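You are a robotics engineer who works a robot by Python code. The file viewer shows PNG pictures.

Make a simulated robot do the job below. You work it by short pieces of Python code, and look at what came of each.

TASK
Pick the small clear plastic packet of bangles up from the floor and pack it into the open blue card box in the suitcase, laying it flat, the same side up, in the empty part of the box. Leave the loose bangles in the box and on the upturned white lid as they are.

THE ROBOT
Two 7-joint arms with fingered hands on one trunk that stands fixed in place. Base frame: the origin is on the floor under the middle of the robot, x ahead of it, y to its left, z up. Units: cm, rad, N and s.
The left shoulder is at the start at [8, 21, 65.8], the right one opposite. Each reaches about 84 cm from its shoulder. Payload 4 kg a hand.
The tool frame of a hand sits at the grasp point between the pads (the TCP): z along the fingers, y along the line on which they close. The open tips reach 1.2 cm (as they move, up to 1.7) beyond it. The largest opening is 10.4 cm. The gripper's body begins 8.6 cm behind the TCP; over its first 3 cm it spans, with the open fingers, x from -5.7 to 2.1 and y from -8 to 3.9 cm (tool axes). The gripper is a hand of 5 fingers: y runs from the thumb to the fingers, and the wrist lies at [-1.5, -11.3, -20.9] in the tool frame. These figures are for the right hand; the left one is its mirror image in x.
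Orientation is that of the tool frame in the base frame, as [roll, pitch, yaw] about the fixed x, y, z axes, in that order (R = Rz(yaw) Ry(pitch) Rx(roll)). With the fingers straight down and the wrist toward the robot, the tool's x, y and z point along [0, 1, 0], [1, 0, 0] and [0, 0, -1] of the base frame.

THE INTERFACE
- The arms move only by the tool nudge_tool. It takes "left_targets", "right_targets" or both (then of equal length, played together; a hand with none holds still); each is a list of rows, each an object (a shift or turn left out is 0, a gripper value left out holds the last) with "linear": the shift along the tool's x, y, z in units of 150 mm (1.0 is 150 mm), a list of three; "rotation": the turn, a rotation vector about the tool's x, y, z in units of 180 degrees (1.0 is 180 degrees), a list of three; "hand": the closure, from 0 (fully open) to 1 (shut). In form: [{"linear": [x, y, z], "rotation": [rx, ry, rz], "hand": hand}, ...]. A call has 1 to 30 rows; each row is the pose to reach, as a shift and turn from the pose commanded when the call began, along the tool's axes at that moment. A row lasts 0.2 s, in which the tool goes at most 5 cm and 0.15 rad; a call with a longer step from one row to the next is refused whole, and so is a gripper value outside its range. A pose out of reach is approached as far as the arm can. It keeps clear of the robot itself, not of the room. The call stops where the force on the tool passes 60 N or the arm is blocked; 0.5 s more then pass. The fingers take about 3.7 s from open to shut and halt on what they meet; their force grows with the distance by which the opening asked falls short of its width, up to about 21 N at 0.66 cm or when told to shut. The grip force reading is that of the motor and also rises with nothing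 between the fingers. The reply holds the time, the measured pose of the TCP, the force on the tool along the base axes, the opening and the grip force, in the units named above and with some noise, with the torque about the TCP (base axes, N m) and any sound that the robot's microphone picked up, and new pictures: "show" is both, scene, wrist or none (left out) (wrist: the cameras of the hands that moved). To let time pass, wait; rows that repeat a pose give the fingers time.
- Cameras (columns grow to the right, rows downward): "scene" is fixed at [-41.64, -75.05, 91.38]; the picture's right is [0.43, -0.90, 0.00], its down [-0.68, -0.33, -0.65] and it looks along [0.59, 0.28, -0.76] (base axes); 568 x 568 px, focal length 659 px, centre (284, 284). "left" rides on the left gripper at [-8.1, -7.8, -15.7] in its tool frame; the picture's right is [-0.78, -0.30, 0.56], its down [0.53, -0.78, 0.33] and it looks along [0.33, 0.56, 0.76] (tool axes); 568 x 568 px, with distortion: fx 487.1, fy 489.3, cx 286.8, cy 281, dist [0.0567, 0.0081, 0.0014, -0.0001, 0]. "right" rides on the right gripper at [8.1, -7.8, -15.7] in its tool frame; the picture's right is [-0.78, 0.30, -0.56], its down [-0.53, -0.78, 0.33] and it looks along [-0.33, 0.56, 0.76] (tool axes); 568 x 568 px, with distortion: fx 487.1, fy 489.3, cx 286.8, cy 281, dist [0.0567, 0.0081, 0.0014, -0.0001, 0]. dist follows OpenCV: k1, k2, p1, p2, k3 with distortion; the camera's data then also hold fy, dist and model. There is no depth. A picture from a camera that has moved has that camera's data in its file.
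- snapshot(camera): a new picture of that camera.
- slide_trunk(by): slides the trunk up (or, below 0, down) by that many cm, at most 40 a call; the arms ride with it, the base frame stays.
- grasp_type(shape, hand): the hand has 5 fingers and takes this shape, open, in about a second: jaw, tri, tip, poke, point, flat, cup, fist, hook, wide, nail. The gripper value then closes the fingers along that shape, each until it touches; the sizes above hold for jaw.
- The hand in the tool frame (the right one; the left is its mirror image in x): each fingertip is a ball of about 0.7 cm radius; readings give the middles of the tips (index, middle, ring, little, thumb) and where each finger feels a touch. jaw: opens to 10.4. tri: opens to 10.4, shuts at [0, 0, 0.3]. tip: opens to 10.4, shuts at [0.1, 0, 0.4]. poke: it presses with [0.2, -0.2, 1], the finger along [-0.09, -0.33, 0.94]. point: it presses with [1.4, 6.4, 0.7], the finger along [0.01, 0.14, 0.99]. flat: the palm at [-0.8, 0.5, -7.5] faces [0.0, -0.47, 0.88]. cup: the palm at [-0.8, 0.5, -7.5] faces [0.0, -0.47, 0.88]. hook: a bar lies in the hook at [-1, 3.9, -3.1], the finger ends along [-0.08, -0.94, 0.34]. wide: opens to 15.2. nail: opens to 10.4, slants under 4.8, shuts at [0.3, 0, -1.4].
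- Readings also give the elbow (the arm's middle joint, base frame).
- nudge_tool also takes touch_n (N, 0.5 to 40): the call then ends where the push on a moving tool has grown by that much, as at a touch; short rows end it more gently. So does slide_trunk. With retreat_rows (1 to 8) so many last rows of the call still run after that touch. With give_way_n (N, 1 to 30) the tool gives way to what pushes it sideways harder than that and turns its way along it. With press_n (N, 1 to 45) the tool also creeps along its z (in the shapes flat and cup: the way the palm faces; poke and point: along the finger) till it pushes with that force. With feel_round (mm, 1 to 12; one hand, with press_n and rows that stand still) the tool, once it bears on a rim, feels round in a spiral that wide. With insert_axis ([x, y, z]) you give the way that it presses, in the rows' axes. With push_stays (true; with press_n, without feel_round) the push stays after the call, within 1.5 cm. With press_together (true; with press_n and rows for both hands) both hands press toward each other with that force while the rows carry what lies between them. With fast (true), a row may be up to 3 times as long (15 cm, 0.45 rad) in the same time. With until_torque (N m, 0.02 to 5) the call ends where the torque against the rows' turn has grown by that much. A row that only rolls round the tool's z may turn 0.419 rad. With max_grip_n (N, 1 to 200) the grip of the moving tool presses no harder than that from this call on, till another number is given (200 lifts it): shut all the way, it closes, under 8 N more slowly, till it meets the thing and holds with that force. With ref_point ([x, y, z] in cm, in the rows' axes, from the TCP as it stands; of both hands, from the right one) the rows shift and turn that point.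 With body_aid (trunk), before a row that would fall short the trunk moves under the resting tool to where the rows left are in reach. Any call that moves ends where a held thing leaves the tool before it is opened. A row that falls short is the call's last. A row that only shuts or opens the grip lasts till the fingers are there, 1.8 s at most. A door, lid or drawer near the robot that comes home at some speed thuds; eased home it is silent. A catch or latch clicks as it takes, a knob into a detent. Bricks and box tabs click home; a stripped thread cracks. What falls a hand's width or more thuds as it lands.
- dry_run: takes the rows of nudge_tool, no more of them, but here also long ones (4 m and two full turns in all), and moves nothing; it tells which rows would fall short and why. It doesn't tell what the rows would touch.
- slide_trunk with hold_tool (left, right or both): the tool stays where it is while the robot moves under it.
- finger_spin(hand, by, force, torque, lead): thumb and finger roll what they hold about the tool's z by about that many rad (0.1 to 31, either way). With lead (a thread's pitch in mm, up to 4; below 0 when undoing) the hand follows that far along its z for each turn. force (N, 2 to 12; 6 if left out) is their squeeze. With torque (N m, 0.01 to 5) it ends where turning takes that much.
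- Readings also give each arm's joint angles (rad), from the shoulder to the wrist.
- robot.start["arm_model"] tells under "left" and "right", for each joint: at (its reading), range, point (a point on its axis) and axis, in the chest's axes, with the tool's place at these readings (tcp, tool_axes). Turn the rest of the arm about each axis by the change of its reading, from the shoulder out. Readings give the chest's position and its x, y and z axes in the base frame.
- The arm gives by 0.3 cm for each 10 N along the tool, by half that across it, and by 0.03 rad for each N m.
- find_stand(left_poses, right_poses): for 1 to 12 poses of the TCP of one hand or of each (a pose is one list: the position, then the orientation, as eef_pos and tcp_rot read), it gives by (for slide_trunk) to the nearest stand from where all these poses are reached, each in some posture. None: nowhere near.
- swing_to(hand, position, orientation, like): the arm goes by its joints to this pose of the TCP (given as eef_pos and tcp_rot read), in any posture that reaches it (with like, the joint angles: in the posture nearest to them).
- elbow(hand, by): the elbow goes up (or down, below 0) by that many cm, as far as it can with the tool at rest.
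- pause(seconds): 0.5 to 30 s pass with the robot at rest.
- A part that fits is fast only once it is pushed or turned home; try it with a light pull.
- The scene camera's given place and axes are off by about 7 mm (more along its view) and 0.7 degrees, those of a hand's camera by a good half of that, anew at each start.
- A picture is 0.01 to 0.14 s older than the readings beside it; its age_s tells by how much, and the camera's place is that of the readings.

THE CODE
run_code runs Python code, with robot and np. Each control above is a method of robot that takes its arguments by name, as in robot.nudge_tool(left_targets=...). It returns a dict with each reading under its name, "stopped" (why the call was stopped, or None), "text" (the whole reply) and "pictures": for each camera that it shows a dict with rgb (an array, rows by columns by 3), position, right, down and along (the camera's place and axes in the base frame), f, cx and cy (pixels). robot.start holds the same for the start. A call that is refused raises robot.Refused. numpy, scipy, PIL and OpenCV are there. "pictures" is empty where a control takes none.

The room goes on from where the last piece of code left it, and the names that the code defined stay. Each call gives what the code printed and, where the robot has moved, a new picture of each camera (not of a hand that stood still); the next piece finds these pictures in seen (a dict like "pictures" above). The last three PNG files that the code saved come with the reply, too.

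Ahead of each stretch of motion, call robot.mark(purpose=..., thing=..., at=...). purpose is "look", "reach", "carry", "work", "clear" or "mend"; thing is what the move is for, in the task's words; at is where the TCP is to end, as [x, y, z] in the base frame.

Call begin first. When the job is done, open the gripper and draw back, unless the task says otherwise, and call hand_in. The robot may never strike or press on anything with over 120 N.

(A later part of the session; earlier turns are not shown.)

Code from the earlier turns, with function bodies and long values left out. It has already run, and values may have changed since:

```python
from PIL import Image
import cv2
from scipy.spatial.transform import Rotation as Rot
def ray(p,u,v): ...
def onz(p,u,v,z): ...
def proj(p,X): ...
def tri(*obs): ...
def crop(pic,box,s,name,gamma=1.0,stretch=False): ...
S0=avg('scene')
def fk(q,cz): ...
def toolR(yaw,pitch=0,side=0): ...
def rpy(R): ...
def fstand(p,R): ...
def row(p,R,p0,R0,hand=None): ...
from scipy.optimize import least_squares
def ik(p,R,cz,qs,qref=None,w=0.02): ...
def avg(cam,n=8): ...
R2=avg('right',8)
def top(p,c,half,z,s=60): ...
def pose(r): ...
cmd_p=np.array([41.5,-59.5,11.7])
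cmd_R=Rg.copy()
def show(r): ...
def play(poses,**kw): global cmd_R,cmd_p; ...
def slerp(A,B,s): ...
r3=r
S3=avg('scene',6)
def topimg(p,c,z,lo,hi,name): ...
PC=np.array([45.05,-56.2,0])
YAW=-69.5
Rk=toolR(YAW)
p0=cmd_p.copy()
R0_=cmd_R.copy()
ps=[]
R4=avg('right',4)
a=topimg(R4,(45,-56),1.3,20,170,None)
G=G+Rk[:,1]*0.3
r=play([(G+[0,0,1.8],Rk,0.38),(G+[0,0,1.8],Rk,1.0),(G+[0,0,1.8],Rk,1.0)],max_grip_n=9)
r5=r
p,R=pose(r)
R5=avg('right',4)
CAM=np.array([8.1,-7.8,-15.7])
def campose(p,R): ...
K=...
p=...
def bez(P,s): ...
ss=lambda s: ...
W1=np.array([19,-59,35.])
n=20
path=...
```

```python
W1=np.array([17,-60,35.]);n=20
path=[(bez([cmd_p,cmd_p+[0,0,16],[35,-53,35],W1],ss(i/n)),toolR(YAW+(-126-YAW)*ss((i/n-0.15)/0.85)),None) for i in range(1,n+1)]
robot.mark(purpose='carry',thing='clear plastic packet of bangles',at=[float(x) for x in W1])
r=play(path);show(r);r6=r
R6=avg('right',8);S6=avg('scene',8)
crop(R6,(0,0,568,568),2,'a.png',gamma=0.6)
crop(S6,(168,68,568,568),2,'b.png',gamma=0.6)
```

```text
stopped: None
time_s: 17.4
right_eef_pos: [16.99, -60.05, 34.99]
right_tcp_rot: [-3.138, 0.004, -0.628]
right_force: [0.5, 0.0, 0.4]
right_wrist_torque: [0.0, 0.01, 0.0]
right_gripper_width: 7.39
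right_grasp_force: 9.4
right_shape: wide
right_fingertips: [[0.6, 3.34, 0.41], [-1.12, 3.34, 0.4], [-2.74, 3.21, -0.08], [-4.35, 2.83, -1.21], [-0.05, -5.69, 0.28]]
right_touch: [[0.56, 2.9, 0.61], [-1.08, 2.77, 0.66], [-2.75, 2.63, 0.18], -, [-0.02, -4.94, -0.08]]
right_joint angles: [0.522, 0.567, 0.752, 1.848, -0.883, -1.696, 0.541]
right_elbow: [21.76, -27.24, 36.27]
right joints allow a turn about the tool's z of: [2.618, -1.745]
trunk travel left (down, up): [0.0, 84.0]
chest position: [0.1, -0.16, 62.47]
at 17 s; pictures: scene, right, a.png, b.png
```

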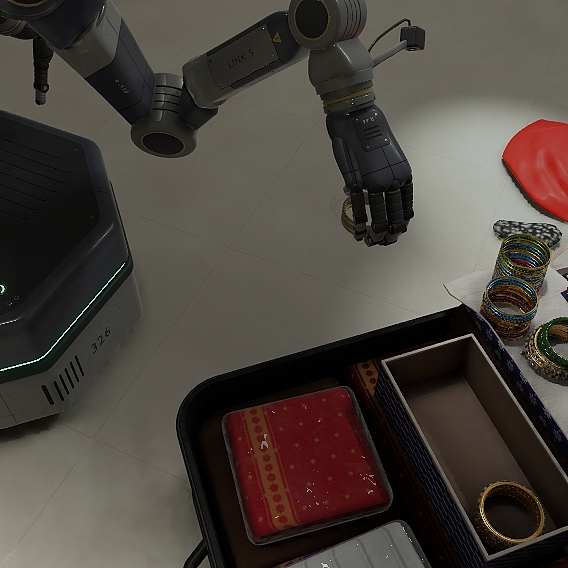

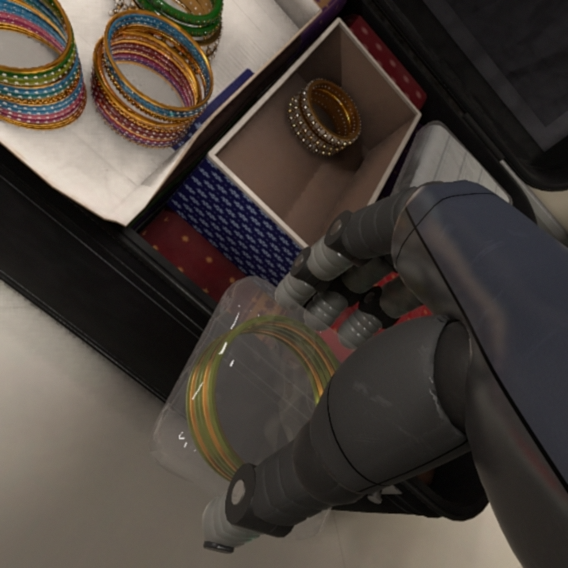

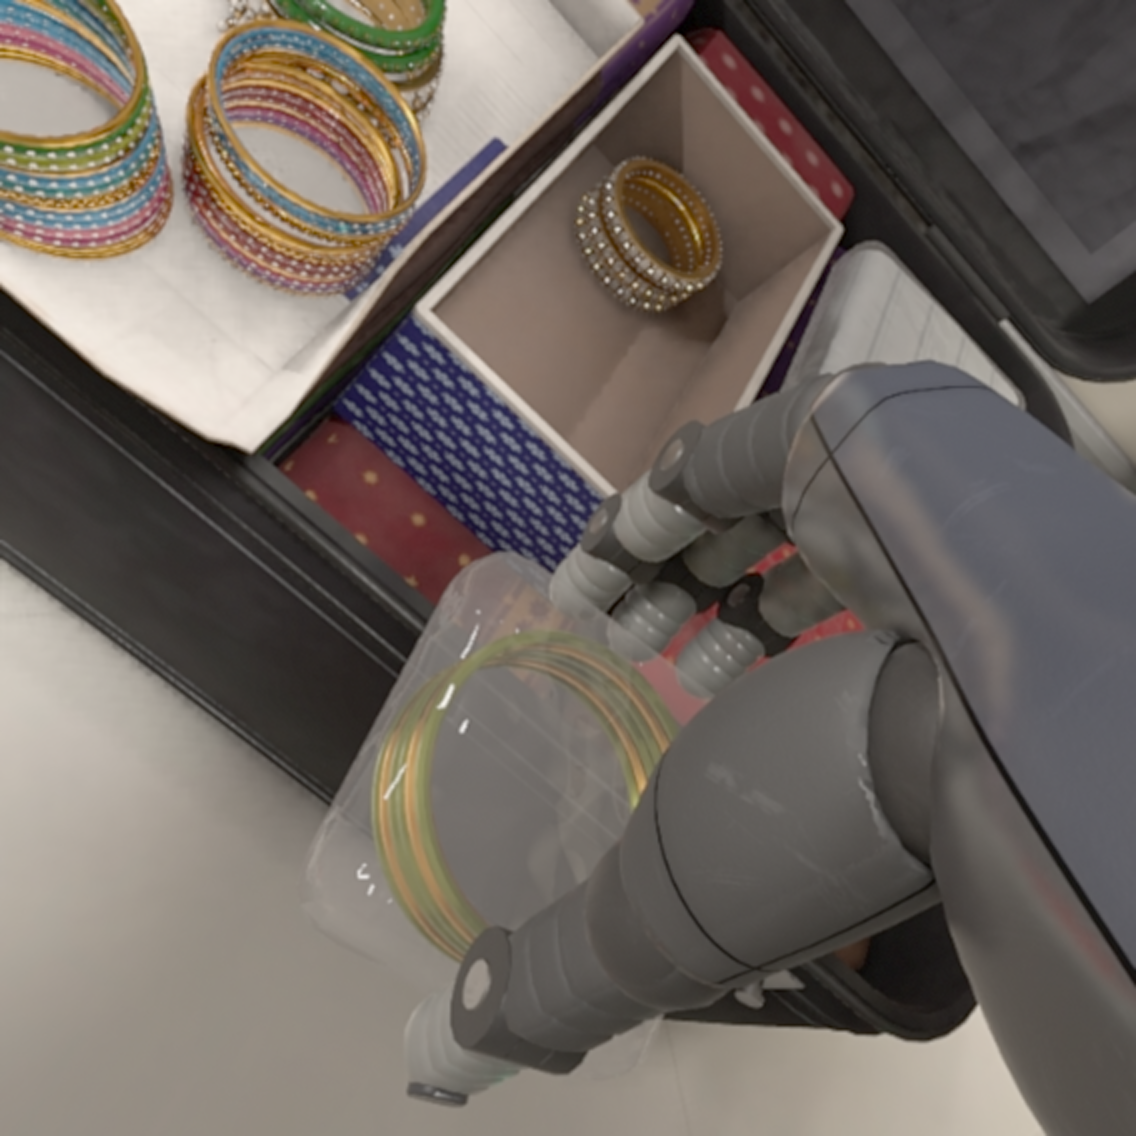

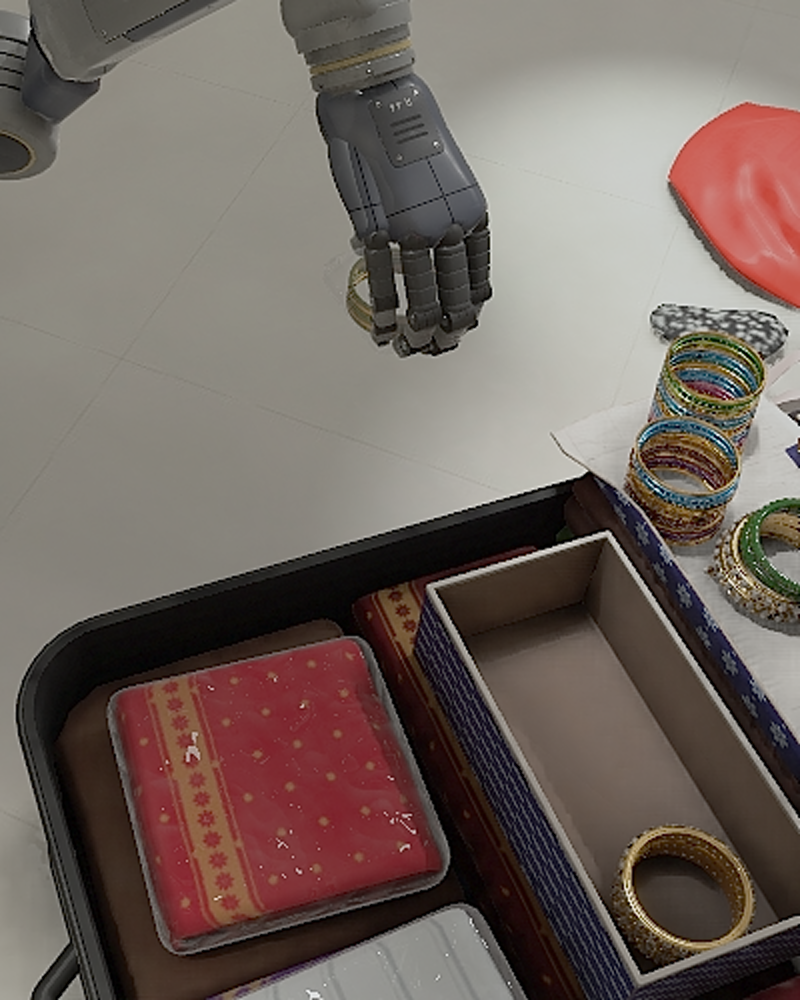

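```python
h=lambda u,v:(u/2-.5,v/2-.5)
print('NR',tri((S6,472,333.25),(R6,*h(413,308))))
print('FL',tri((S6,487,560.75),(R6,*h(844,229))))
print('gold',tri((S6,511.5,511.5),(R6,*h(664,220))))
print('st1',tri((S6,510,297),(R6,*h(317,121))))
print('st2',tri((S6,525,251),(R6,*h(30,35))))
print('lid',tri((S6,444,284),(R6,*h(250,453))))
def grid(pic,box,s,gamma=0.6):
    a=np.asarray(pic['rgb']).astype(np.float32)[box[1]:box[3],box[0]:box[2]]
    a=cv2.resize(255*(a/255)**gamma,None,fx=s,fy=s,interpolation=cv2.INTER_CUBIC);return np.clip(a,0,255).astype(np.uint8).copy()
def tipsov(pic,rr,box,s):
    a=grid(pic,box,s);p,R=pose(rr)
    for t in list(rr['right_fingertips'])+[CAM]:
        X=p+R@np.array(t);uv=proj(pic,X)[0];d=(X-pic['position'])@pic['along']
        cv2.circle(a,(int((uv[0]-box[0]+.5)*s),int((uv[1]-box[1]+.5)*s)),int(s*659*.7/d),(255,0,0),1)
    return a
Image.fromarray(tipsov(S6,r6,(280,0,450,260),4)).save('a.png')
Image.fromarray(np.hstack([tipsov(S0,robot.start,(230,120,350,240),6),tipsov(S3,r3,(365,165,485,285),6)])).save('b.png')
Image.fromarray(grid(S6,(428,220,568,400),6)).save('c.png')
```

```text
NR (array([ 12.61, -75.57,  25.36]), [0.4349443994457533, 0.43494439944573604])
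FL (array([-13.7 , -84.08,  25.31]), [0.4301143731514194, 0.4301143731514231])
gold (array([ -5.54, -85.83,  20.99]), [0.5111691015157733, 0.5111691015157614])
st1 (array([ 16.91, -78.34,  29.34]), [0.5126742072433667, 0.5126742072433695])
st2 (array([ 24.13, -78.  ,  30.32]), [0.16271760723609116, 0.1627176072361005])
lid (array([ 18.81, -70.06,  25.42]), [0.35015993528233447, 0.3501599352823153])
at 17 s; pictures: a.png, b.png, c.png
```

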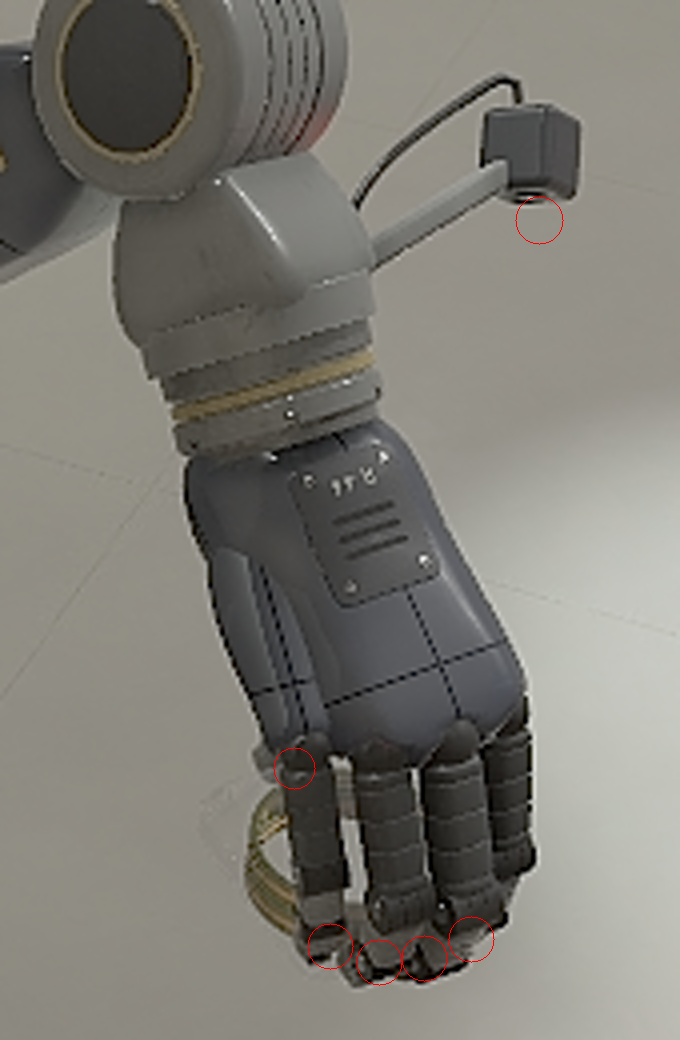

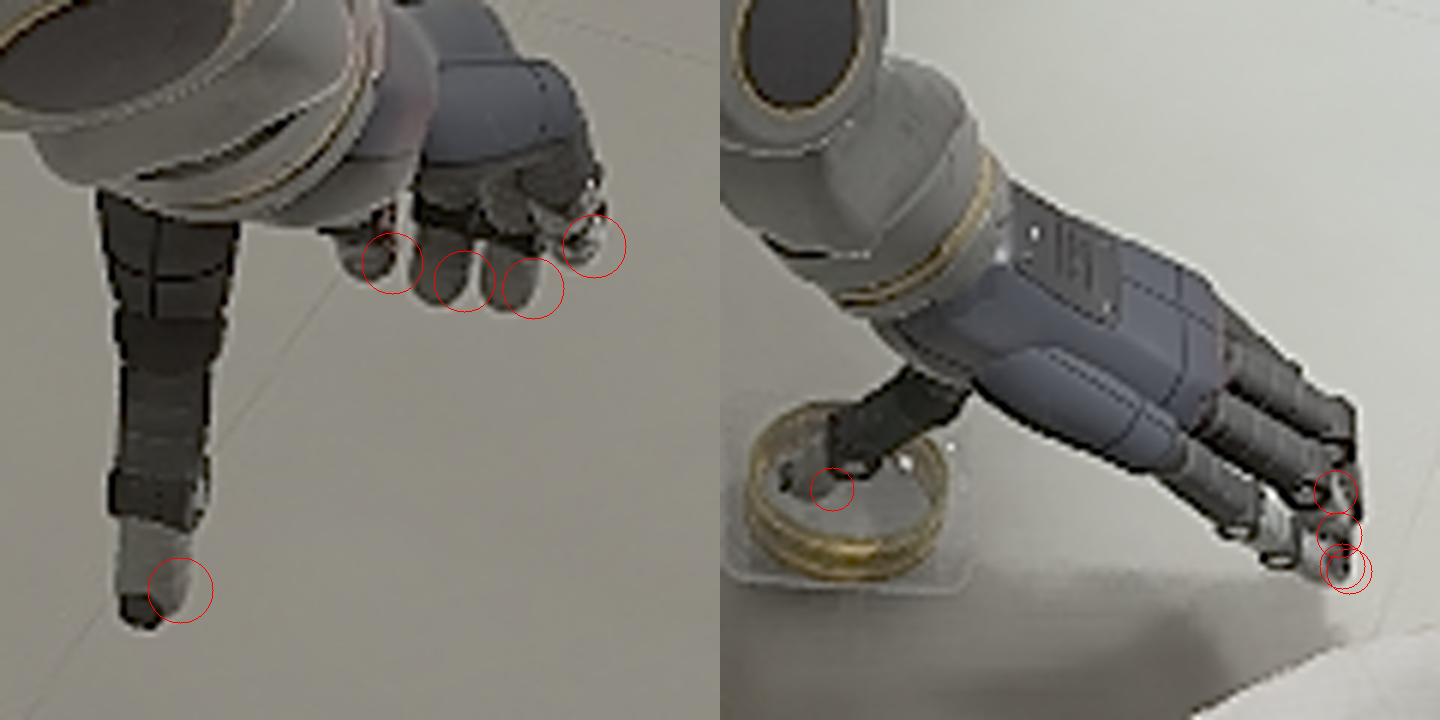

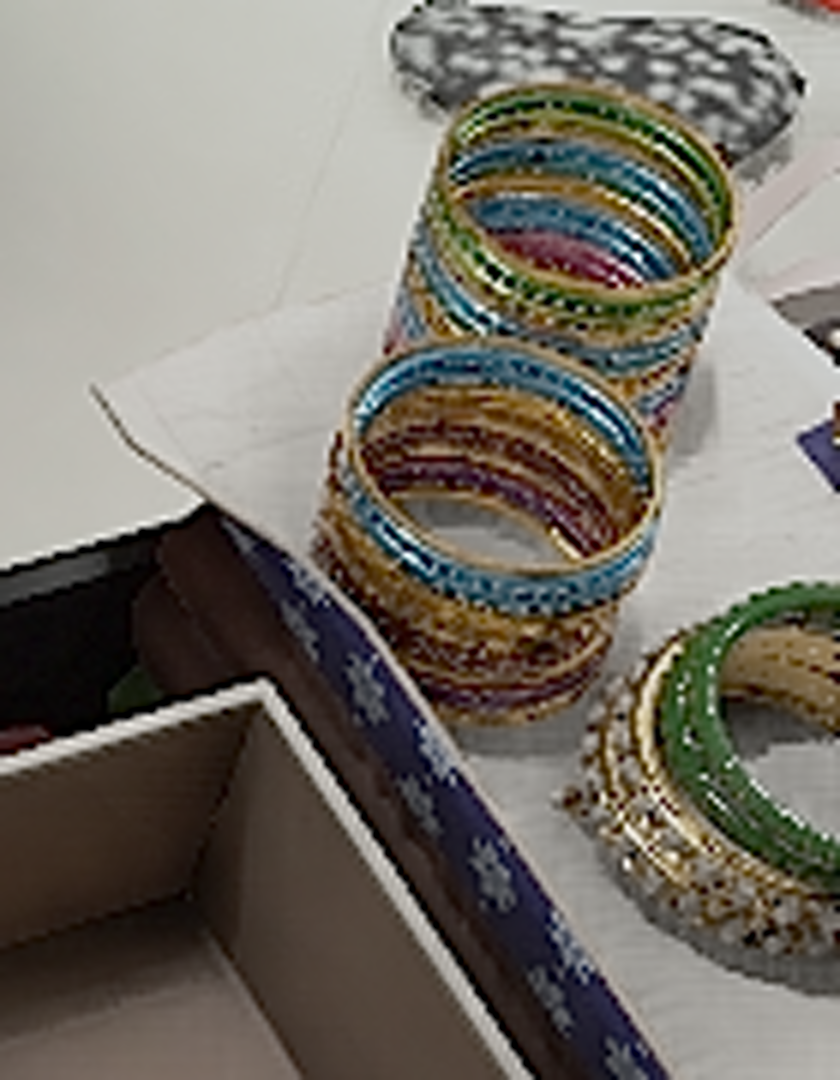

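```python
def adj(p,d):
    q=dict(p);M=np.stack([p['right'],p['down'],p['along']],1)
    M2=M@Rot.from_rotvec(d[3:]).as_matrix();q['position']=np.array(p['position'])+M@d[:3]
    q['right'],q['down'],q['along']=M2.T;return q
def tipsW(rr):
    p,R=pose(rr);return p+np.array(rr['right_fingertips'])@R.T
anch=[(tipsW(robot.start)[4],(-4.6,-0.5)),(tipsW(robot.start)[1],(-4.1,-0.7)),(tipsW(r3)[4],(-3.6,-1.2)),(tipsW(r6)[3],(-3.5,-1))]
def boxpt(b,sx,sy,z,inset=0):
    R=toolR(b[2]);return np.array([b[0],b[1],0])+R[:,0]*sx*(b[3]/2-inset)+R[:,1]*sy*(b[4]/2-inset)+[0,0,z]
def res(x):
    ds,dh,b=x[:6],x[6:12],x[12:19];S=adj(S6,ds);H=adj(R6,dh);o=[]
    o+=[ds[:3]/[.6,.6,1],ds[3:]/0.01,dh[:3]/.3,dh[3:]/.006]
    for X,d in anch: o.append((proj(S,X)[0]-proj(S6,X)[0]-d)/1.2)
    for X in tipsW(r6)[[0,4]]: o.append((proj(H,X)[0]-proj(R6,X)[0]-[0,-1.5])/2.5)
    zt,zf=b[5],b[6]
    for X,uv,s in [(boxpt(b,-1,-1,zt),(381.2,360.2),.8),(boxpt(b,1,-1,zt),(472.2,333),.8),(boxpt(b,-1,1,zt),(487,561),.8),(boxpt(b,1,-1,zf,.3),(460,369.3),1),(boxpt(b,-1,-1,zf-.3),(373.8,393.3),1.5)]: o.append((proj(S,X)[0]-uv)/s)
    for X,uv,s in [(boxpt(b,1,-1,zt),h(413,308),1),(boxpt(b,1,1,zt),h(677,34),1),(boxpt(b,-1,1,zt),h(844,229),1),(boxpt(b,1,-1,zf-.3),h(333,410),2),(boxpt(b,-1,1,zf,.3),h(735,303),4)]: o.append((proj(H,X)[0]-uv)/s)
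    X=np.r_[x[19:21],2.05]
    o.append((proj(S,X)[0]-[430.5,253])/1);o.append((proj(adj(R2,dh),X)[0]-proj(R2,[46.33,-64.45,2.05])[0])/2.5)
    return np.concatenate(o)
s=least_squares(res,np.r_[np.zeros(12),0,-80,-135.6,12,25,25,17,46.3,-64.4]);x=s.x
print(x[:6],x[6:12],'box',x[12:19],x[19:],'\n',s.fun)
B=x[12:19];DS=x[:6];DH=x[6:12];S=adj(S6,DS);H=adj(R6,DH);RB=toolR(B[2]);BC=np.array([B[0],B[1],0])
inb=lambda X:(np.atleast_2d(X)-BC)@RB*[1,1,-1]
for nm,a,b_ in [('gold',(511.5,511.5),h(664,220)),('st1',(511.5,295.5),h(317,121)),('st2',(525.5,251),h(30,35)),('lid',(443.5,284),h(250,453))]:
    X,e=tri((S,*a),(H,*b_));print(nm,X,e,inb(X))
# packet in the hand
p,R=pose(r6)
n=840;g=(np.arange(n)+.5)/60-7;Xg,Yg=np.meshgrid(-g,-g)
ims=[]
for pic,rr in ((R5,r5),(R6,r6)):
    p,R=pose(rr)
    uv=proj(adj(pic,DH),p+np.stack([Xg.ravel(),Yg.ravel(),np.full(n*n,0.7)],1)@R.T).reshape(n,n,2).astype(np.float32)
    a=np.clip(cv2.remap(pic['rgb'].astype(np.float32),uv[...,0],uv[...,1],cv2.INTER_CUBIC)*1.7,0,255).astype(np.uint8).copy()
    for i in range(15):
        for j in range(15): cv2.circle(a,(i*60,j*60),4 if (i==7 and j==7) else 2,(0,255,255),-1)
    ims.append(a)
Image.fromarray(np.hstack(ims)).save('a.png')
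```

```text
[ 0.19 -0.13 -0.27 -0.    0.   -0.  ] [-0.03  0.02  0.06 -0.    0.    0.  ] box [  -0.62  -80.15 -135.44   12.53   24.75   25.25   17.86] [ 46.24 -64.31] 
 [ 0.31 -0.21 -0.27 -0.33  0.44 -0.25 -0.09  0.07  0.19 -0.61  0.29  0.27
  0.37 -0.48  0.06 -0.18 -0.38  0.02 -0.94  0.2  -0.09 -0.31  0.09 -0.18
 -0.13  0.39  0.68  0.28  0.11 -0.17 -0.51 -0.8   0.23  0.35  0.15  0.14
  0.21  0.31  0.15 -0.26 -0.87  0.11  0.55  0.18  0.33  0.38 -0.34  0.23]
gold [ -5.65 -86.15  20.89] [0.06741869735675604, 0.06741869735676076] [[ 0.75  7.79 20.89]]
st1 [ 16.97 -78.72  29.35] [0.034452423897535264, 0.0344524238975514] [[ 11.32 -13.54  29.35]]
st2 [ 24.15 -78.45  30.15] [0.20400392483696153, 0.20400392483696198] [[ 16.17 -18.85  30.15]]
lid [ 18.82 -70.33  25.29] [0.011177115024834467, 0.01117711502484573] [[  6.65 -20.75  25.29]]
at 17 s; pictures: a.png
```

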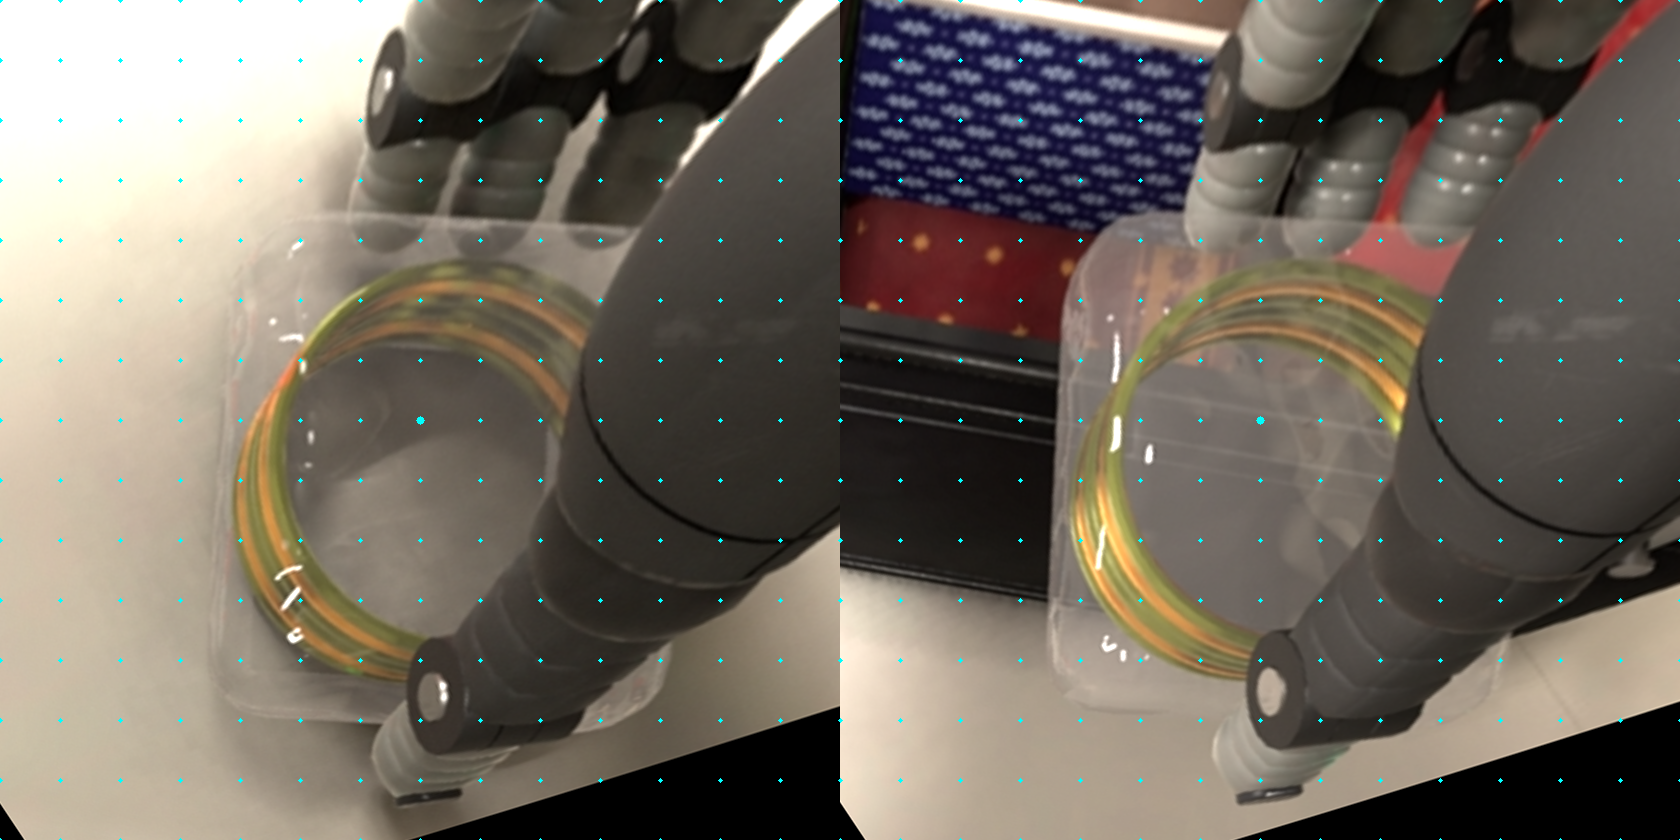

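```python
YB=B[2]+2.8;Rp=toolR(YB);T=BC+RB@[1.1,-3.7,0]
robot.mark(purpose='carry',thing='clear plastic packet of bangles',at=[float(T[0]),float(T[1]),19.7])
n=13
path=[(bez([cmd_p,[10,-69.5,35],T+[0,0,35],T+[0,0,28.3]],ss(i/n)),toolR(-126+(YB+126)*ss(i/n/0.7)),None) for i in range(1,n+1)]
r=play(path);show(r);r7=r
R7=avg('right',6);S7=avg('scene',6)
def boxov(pic,box,s,name):
    a=grid(pic,box,s)
    for z,ins,col in ((B[5],0,(255,0,0)),(B[6],.3,(0,255,0))):
        c=[boxpt(B,sx,sy,z,ins) for sx,sy in ((-1,-1),(1,-1),(1,1),(-1,1),(-1,-1))]
        for u,v in zip(c,c[1:]):
            for t in np.linspace(0,1,25):
                uv=proj(pic,u+(v-u)*t)[0];cv2.circle(a,(int((uv[0]-box[0]+.5)*s),int((uv[1]-box[1]+.5)*s)),2,col,-1)
    Image.fromarray(a).save(name)
boxov(adj(R7,DH),(0,0,568,568),2,'a.png');boxov(adj(S7,DS),(318,218,568,568),3,'b.png')
print(inb(pose(r)[0]),inb(tipsW(r)))
```

```text
stopped: None
time_s: 20.3
right_eef_pos: [2.76, -78.4, 28.28]
right_tcp_rot: [-3.139, -0.005, -0.739]
right_force: [0.8, -0.2, -0.5]
right_wrist_torque: [0.01, -0.02, -0.02]
right_gripper_width: 7.39
right_grasp_force: 8.6
right_shape: wide
right_fingertips: [[0.6, 3.34, 0.41], [-1.12, 3.34, 0.4], [-2.74, 3.21, -0.08], [-4.35, 2.83, -1.21], [0.03, -5.71, 0.24]]
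right_touch: [[0.55, 2.89, 0.57], [-1.05, 2.88, 0.61], [-2.7, 2.62, 0.18], -, [0.02, -4.85, -0.08]]
right_joint angles: [1.169, 0.883, 0.77, 1.066, -0.876, -1.176, 0.51]
right_elbow: [18.34, -41.07, 42.28]
right joints allow a turn about the tool's z of: [0.873, -1.92]
trunk travel left (down, up): [0.0, 84.0]
chest position: [0.08, -0.21, 62.47]
[[ 1.13 -3.64 28.28]] [[ 1.91 -0.34 27.86]
 [ 0.19 -0.24 27.87]
 [-1.44 -0.29 28.34]
 [-3.07 -0.57 29.46]
 [ 0.85 -9.34 28.05]]
at 20 s; pictures: scene, right, a.png, b.png
```

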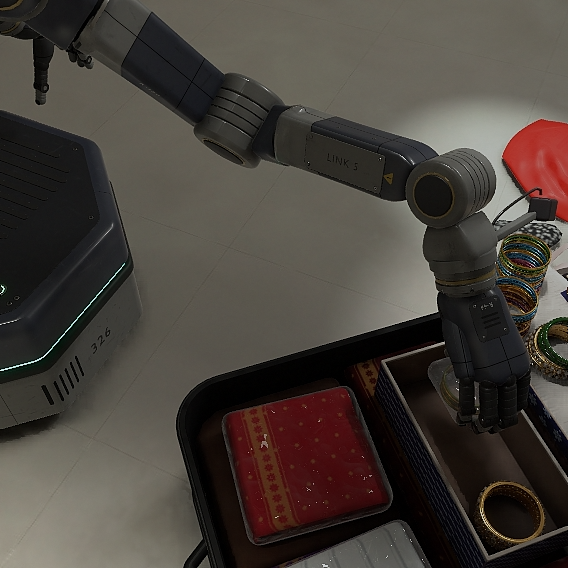

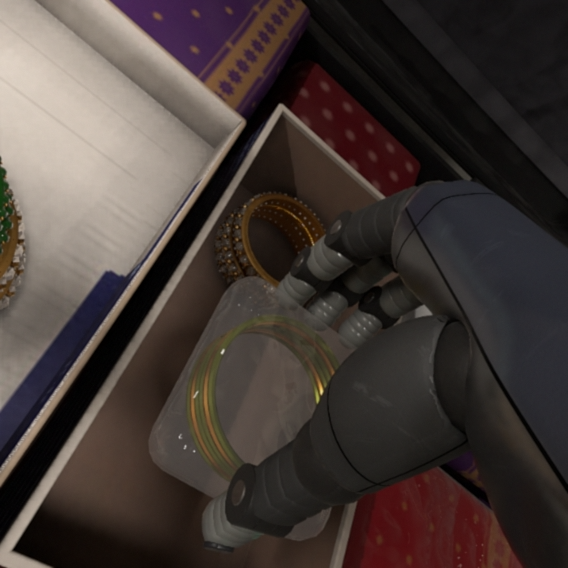

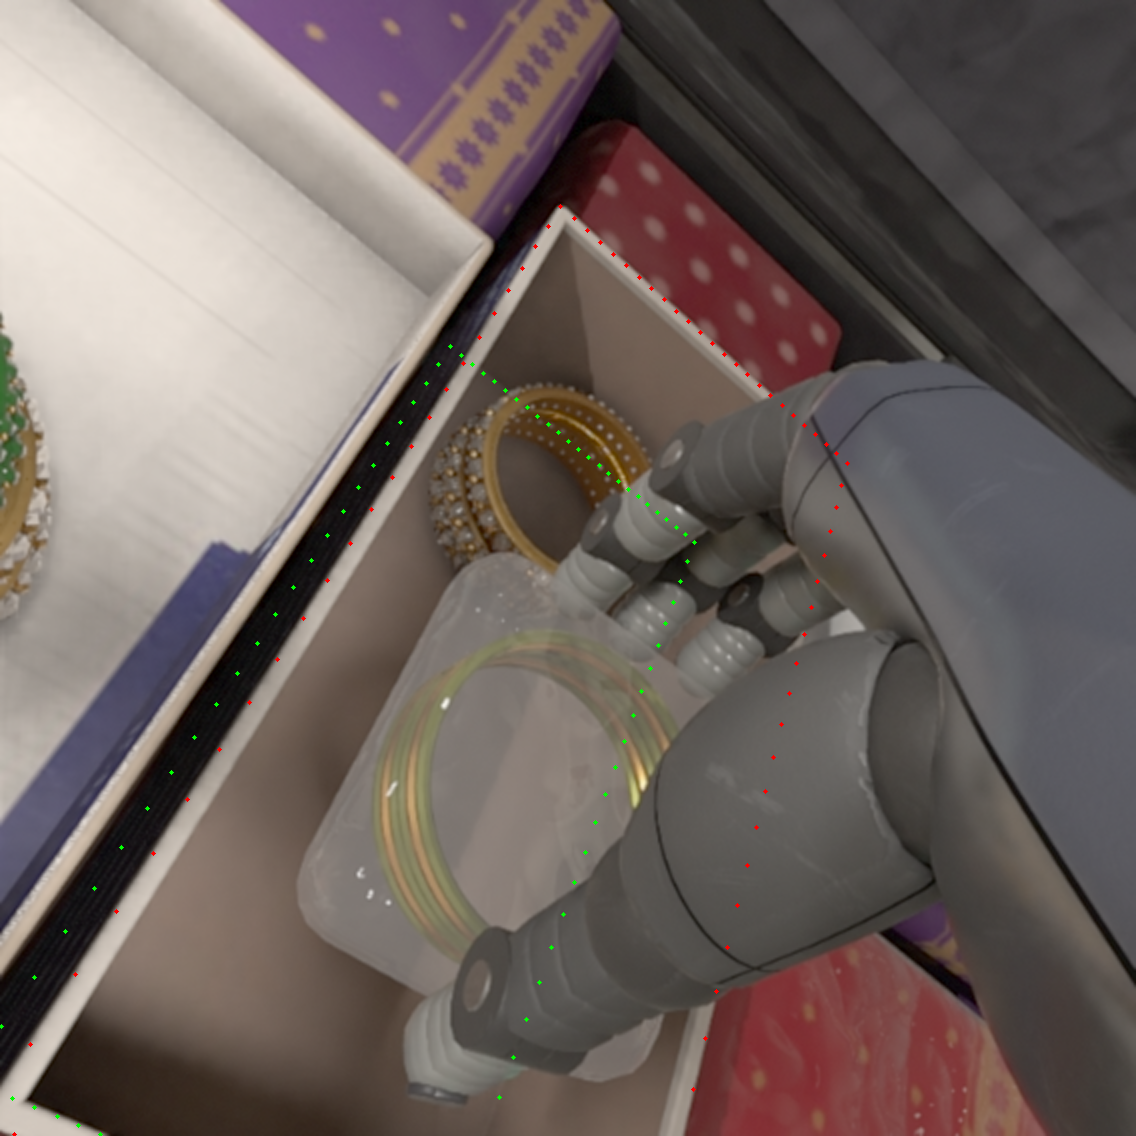

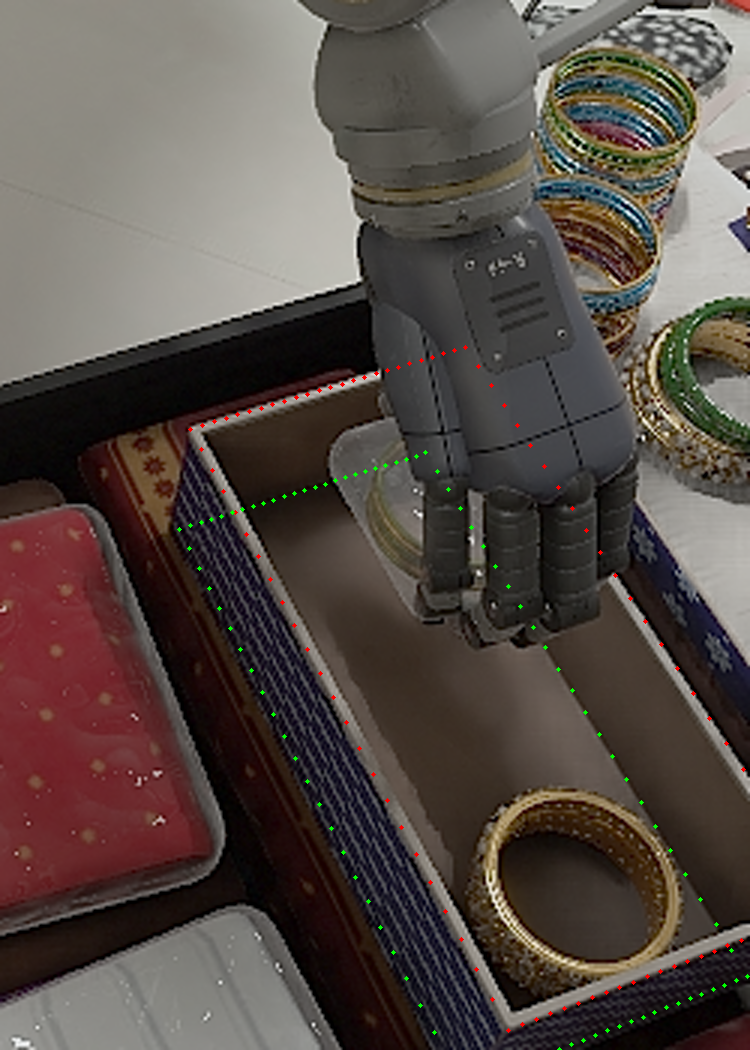

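```python
T=BC+RB@[1.1,-3.9,0]
robot.mark(purpose='carry',thing='clear plastic packet of bangles',at=[float(T[0]),float(T[1]),19.7])
zs=[27.5,26.5,25.5,24.5,23.5,22.5,21.5,21,20.6,20.3,20.1,19.9,19.7,19.5,19.3,19.1]
r=play([(T+[0,0,z],Rp,None) for z in zs],touch_n=3);show(r);r8=r
R8=avg('right',6);S8=avg('scene',6)
boxov(adj(R8,DH),(0,0,568,568),2,'a.png');boxov(adj(S8,DS),(318,218,568,568),3,'b.png')
print(inb(pose(r)[0]),inb(tipsW(r)))
```

```text
stopped: stopped in row 14 (right hand): the force on the tool changed by as much as was asked; the commanded pose now lies on the row's line, as far along as the tool got
time_s: 25.0
right_eef_pos: [2.9, -78.23, 20.01]
right_tcp_rot: [-3.141, -0.004, -0.739]
right_force: [-0.7, -0.2, -0.1]
right_wrist_torque: [-0.02, 0.04, 0.03]
right_gripper_width: 7.32
right_grasp_force: 8.4
right_shape: wide
right_fingertips: [[0.6, 3.34, 0.41], [-1.12, 3.34, 0.4], [-2.74, 3.21, -0.08], [-4.35, 2.83, -1.21], [-0.07, -5.72, 0.22]]
right_touch: [[0.62, 2.84, 0.58], [-1.09, 2.82, 0.56], [-2.73, 2.66, 0.26], -, [0.02, -4.93, -0.43]]
right_joint angles: [1.204, 0.794, 0.768, 0.897, -0.888, -0.988, 0.653]
right_elbow: [16.6, -39.44, 40.47]
right joints allow a turn about the tool's z of: [0.698, -1.745]
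trunk travel left (down, up): [0.0, 84.0]
chest position: [0.08, -0.19, 62.47]
stopped in row 14 (right hand): the force on the tool changed by as much as was asked; the commanded pose now lies on the row's line, as far along as the tool got
[[ 1.1  -3.86 20.01]] [[ 1.88 -0.56 19.6 ]
 [ 0.17 -0.46 19.6 ]
 [-1.46 -0.5  20.08]
 [-3.09 -0.8  21.2 ]
 [ 0.72 -9.57 19.79]]
at 25 s; pictures: scene, right, a.png, b.png
```

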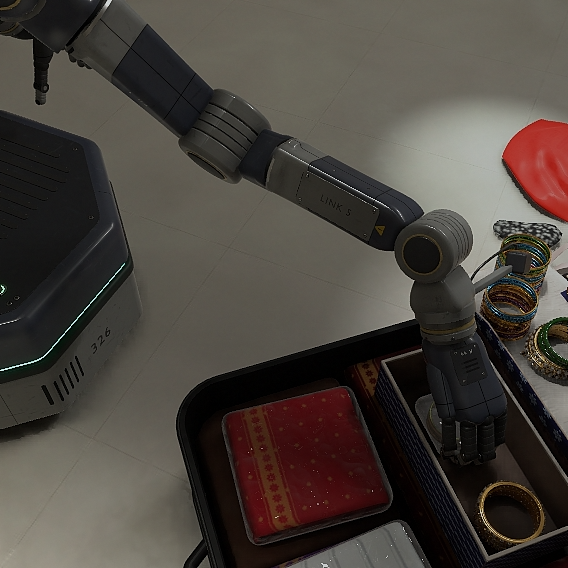

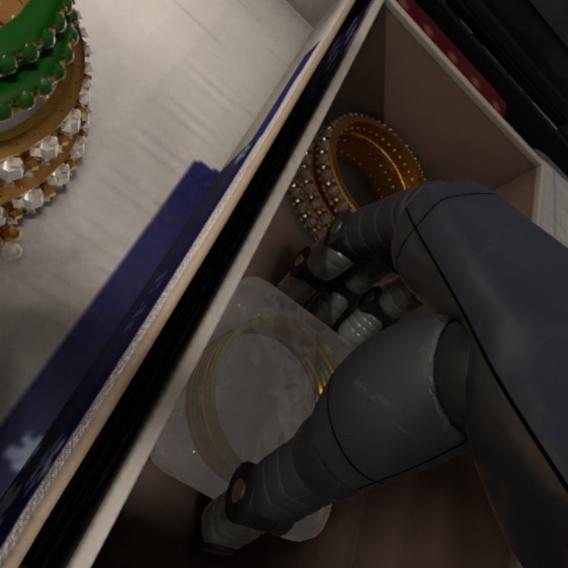

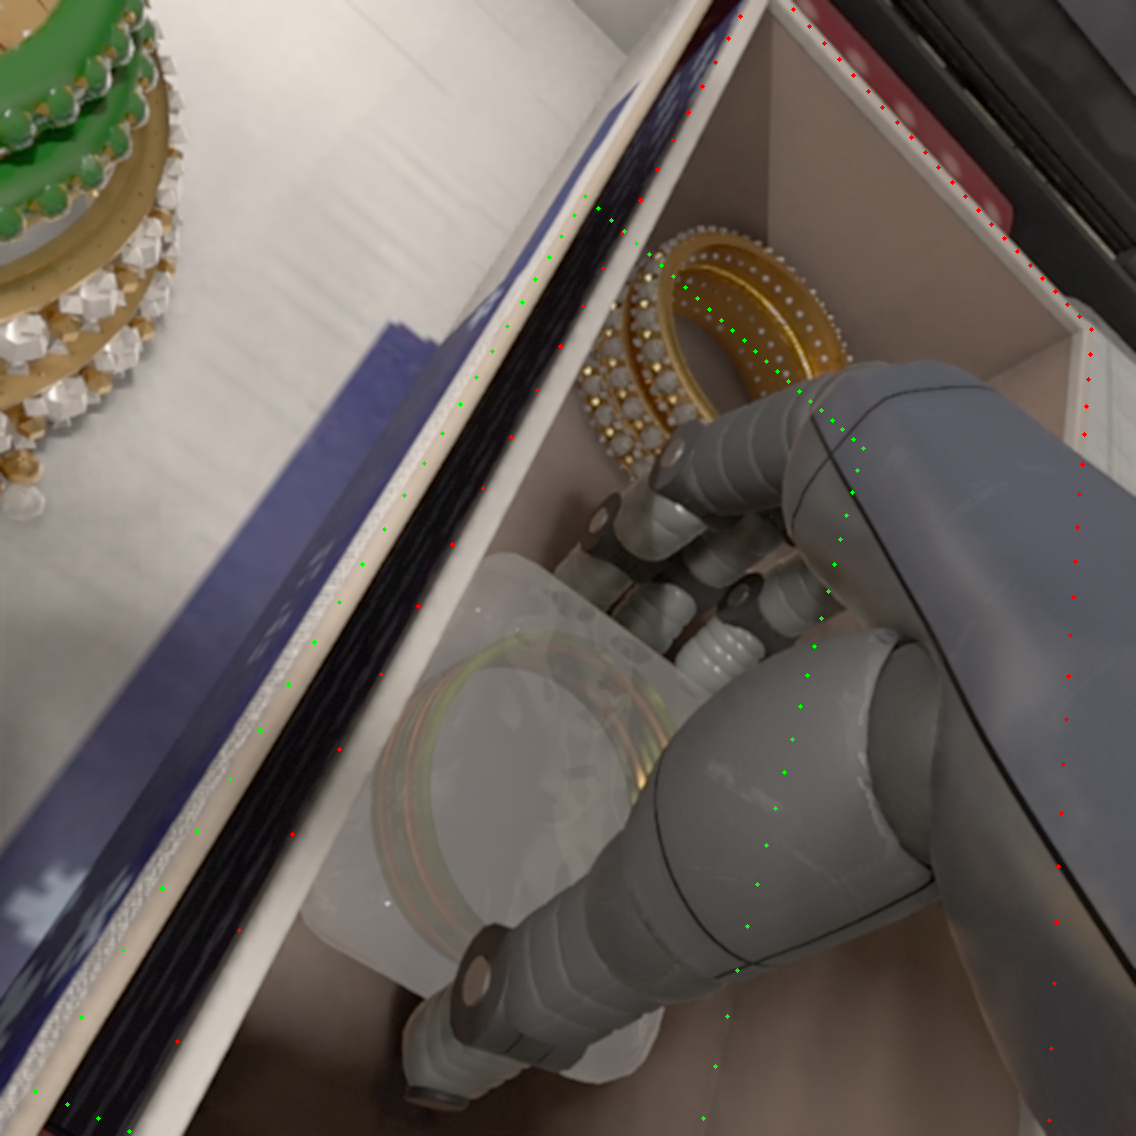

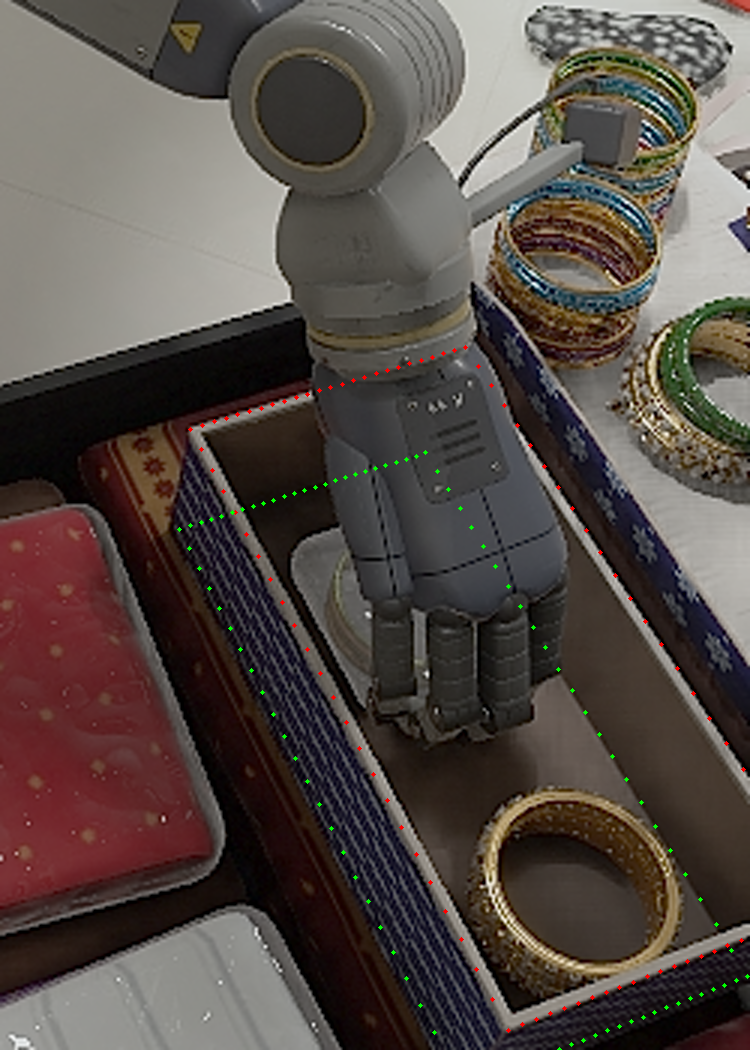

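```python
robot.mark(purpose='clear',thing='clear plastic packet of bangles',at=[float(x) for x in cmd_p])
r=play([(cmd_p.copy(),cmd_R,0.3)]);show(r)
print(inb(pose(r)[0]),inb(tipsW(r)))
R9=avg('right',4);crop(R9,(0,0,568,568),2,'a.png',gamma=0.55)
```

```text
stopped: None
time_s: 26.6
right_eef_pos: [2.98, -78.16, 19.9]
right_tcp_rot: [-3.139, -0.004, -0.739]
right_force: [0.5, -0.6, -0.6]
right_mean force: [0.04, -0.32, 0.45]
right_wrist_torque: [0.0, -0.01, 0.01]
right_gripper_width: 10.73
right_grasp_force: 0.1
right_shape: wide
right_fingertips: [[0.52, 5.96, 0.23], [-1.15, 6.03, 0.43], [-2.77, 6.1, -0.15], [-4.24, 5.89, -1.98], [0.03, -6.11, 0.13]]
right_joint angles: [1.203, 0.791, 0.77, 0.899, -0.887, -0.988, 0.651]
right_elbow: [16.6, -39.44, 40.47]
right joints allow a turn about the tool's z of: [0.698, -1.745]
trunk travel left (down, up): [0.0, 84.0]
chest position: [0.08, -0.2, 62.47]
[[ 1.11 -3.96 19.9 ]] [[  1.95   1.96  19.66]
 [  0.29   2.12  19.45]
 [ -1.33   2.28  20.02]
 [ -2.81   2.15  21.85]
 [  0.81 -10.07  19.79]]
at 27 s; pictures: scene, right, a.png
```

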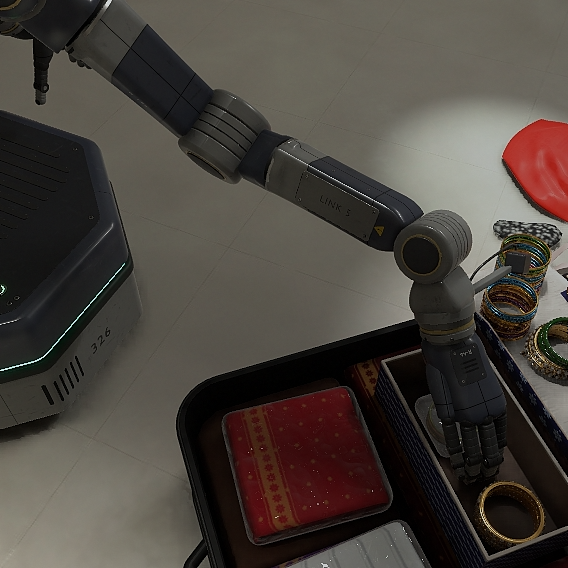

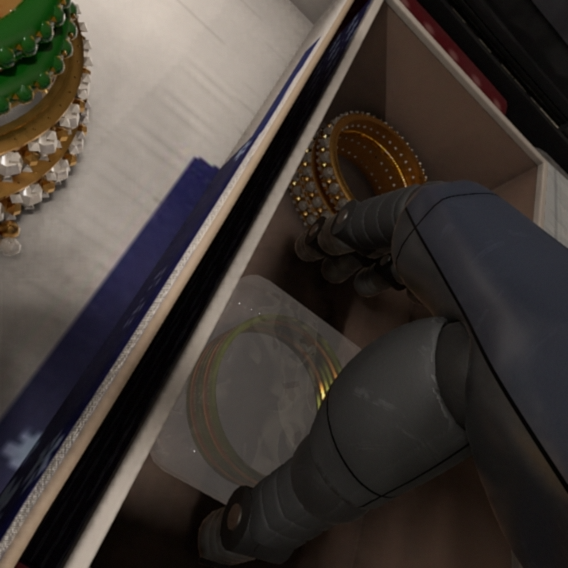

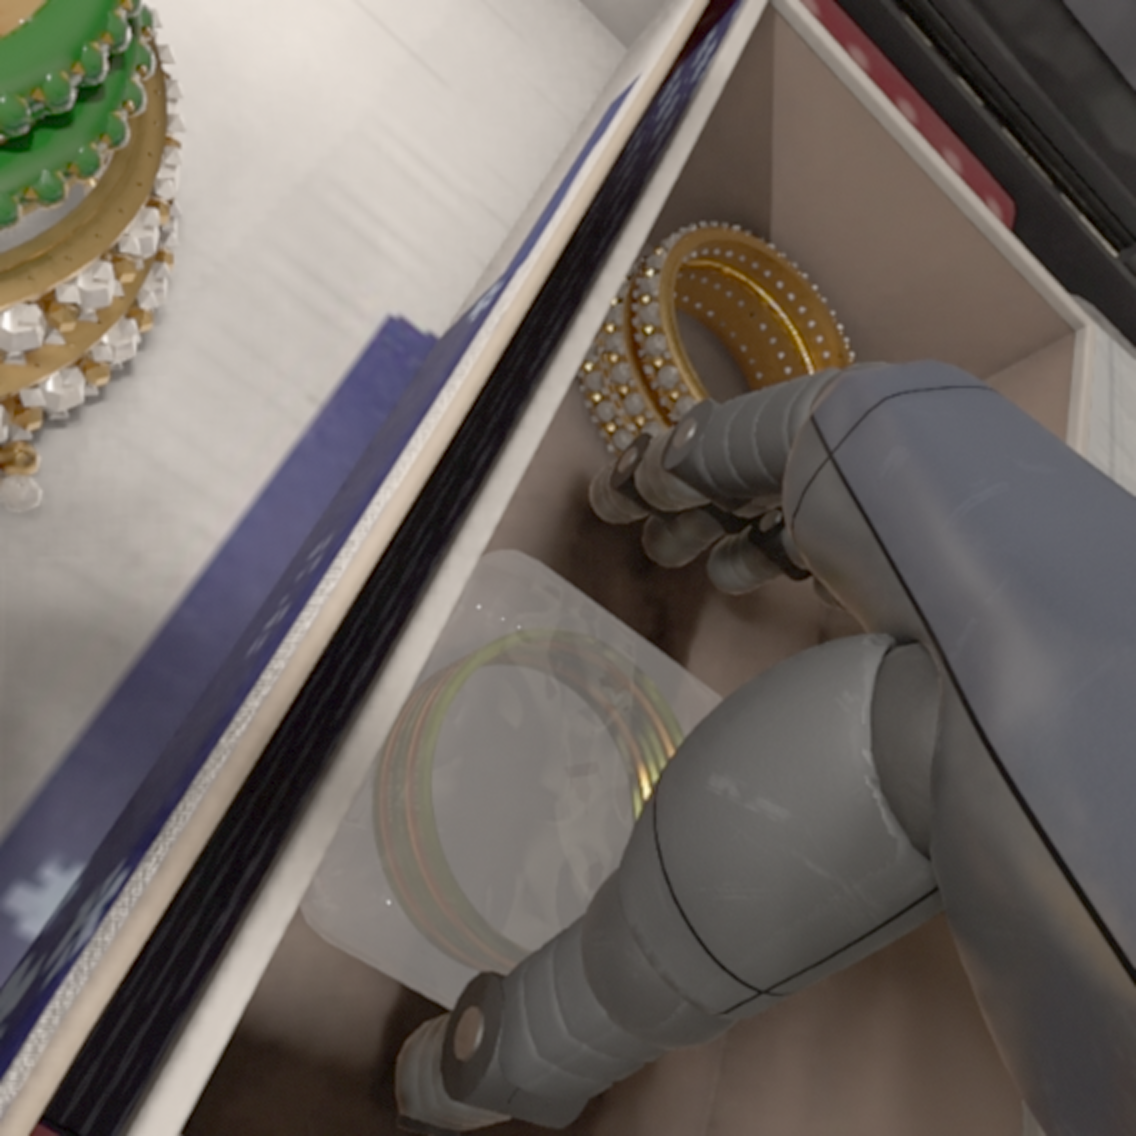

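```python
E=np.array([9,-66,39.]);p0=cmd_p.copy();U=BC+RB@[1.1,-4.2,0]
robot.mark(purpose='clear',thing='clear plastic packet of bangles',at=[float(x) for x in E])
path=[(U+[0,0,z],cmd_R,0.3) for z in (20.4,21.4,23,25,27.2,29.4)]
n=9
for i in range(1,n+1):
    s=np.sin(i/n*np.pi/2);path.append((bez([U+[0,0,29.4],U+[0,0,34.5],[5,-73,39],E],s),cmd_R,0.3*(1-ss((i-1)/6))))
r=play(path);show(r)
R10=avg('right',6);S10=avg('scene',6)
Image.fromarray(np.hstack([grid(S0,(338,208,568,568),3),grid(S10,(338,208,568,568),3)])).save('a.png')
d=np.abs(S10['rgb']*S0['rgb'][380:,180:380].mean()/S10['rgb'][380:,180:380].mean()-S0['rgb']).max(2)
Image.fromarray(np.clip(d*5,0,255).astype(np.uint8)).save('b.png')
```

```text
stopped: None
time_s: 30.0
right_eef_pos: [9.25, -66.11, 39.07]
right_tcp_rot: [-3.139, 0.003, -0.743]
right_force: [-0.6, -1.2, -0.5]
right_wrist_torque: [-0.04, 0.03, 0.02]
right_gripper_width: 15.13
right_grasp_force: 0.1
right_shape: wide
right_fingertips: [[0.61, 8.23, -1.36], [-1.11, 8.25, -1.24], [-2.72, 8.4, -1.69], [-4.67, 7.74, -3.79], [-0.01, -8.4, -1.56]]
right_joint angles: [0.845, 0.784, 0.71, 1.698, -0.92, -1.655, 0.382]
right_elbow: [22.34, -34.92, 40.18]
right joints allow a turn about the tool's z of: [2.443, -1.571]
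trunk travel left (down, up): [0.0, 84.0]
chest position: [0.09, -0.18, 62.47]
at 30 s; pictures: scene, right, a.png, b.png
```

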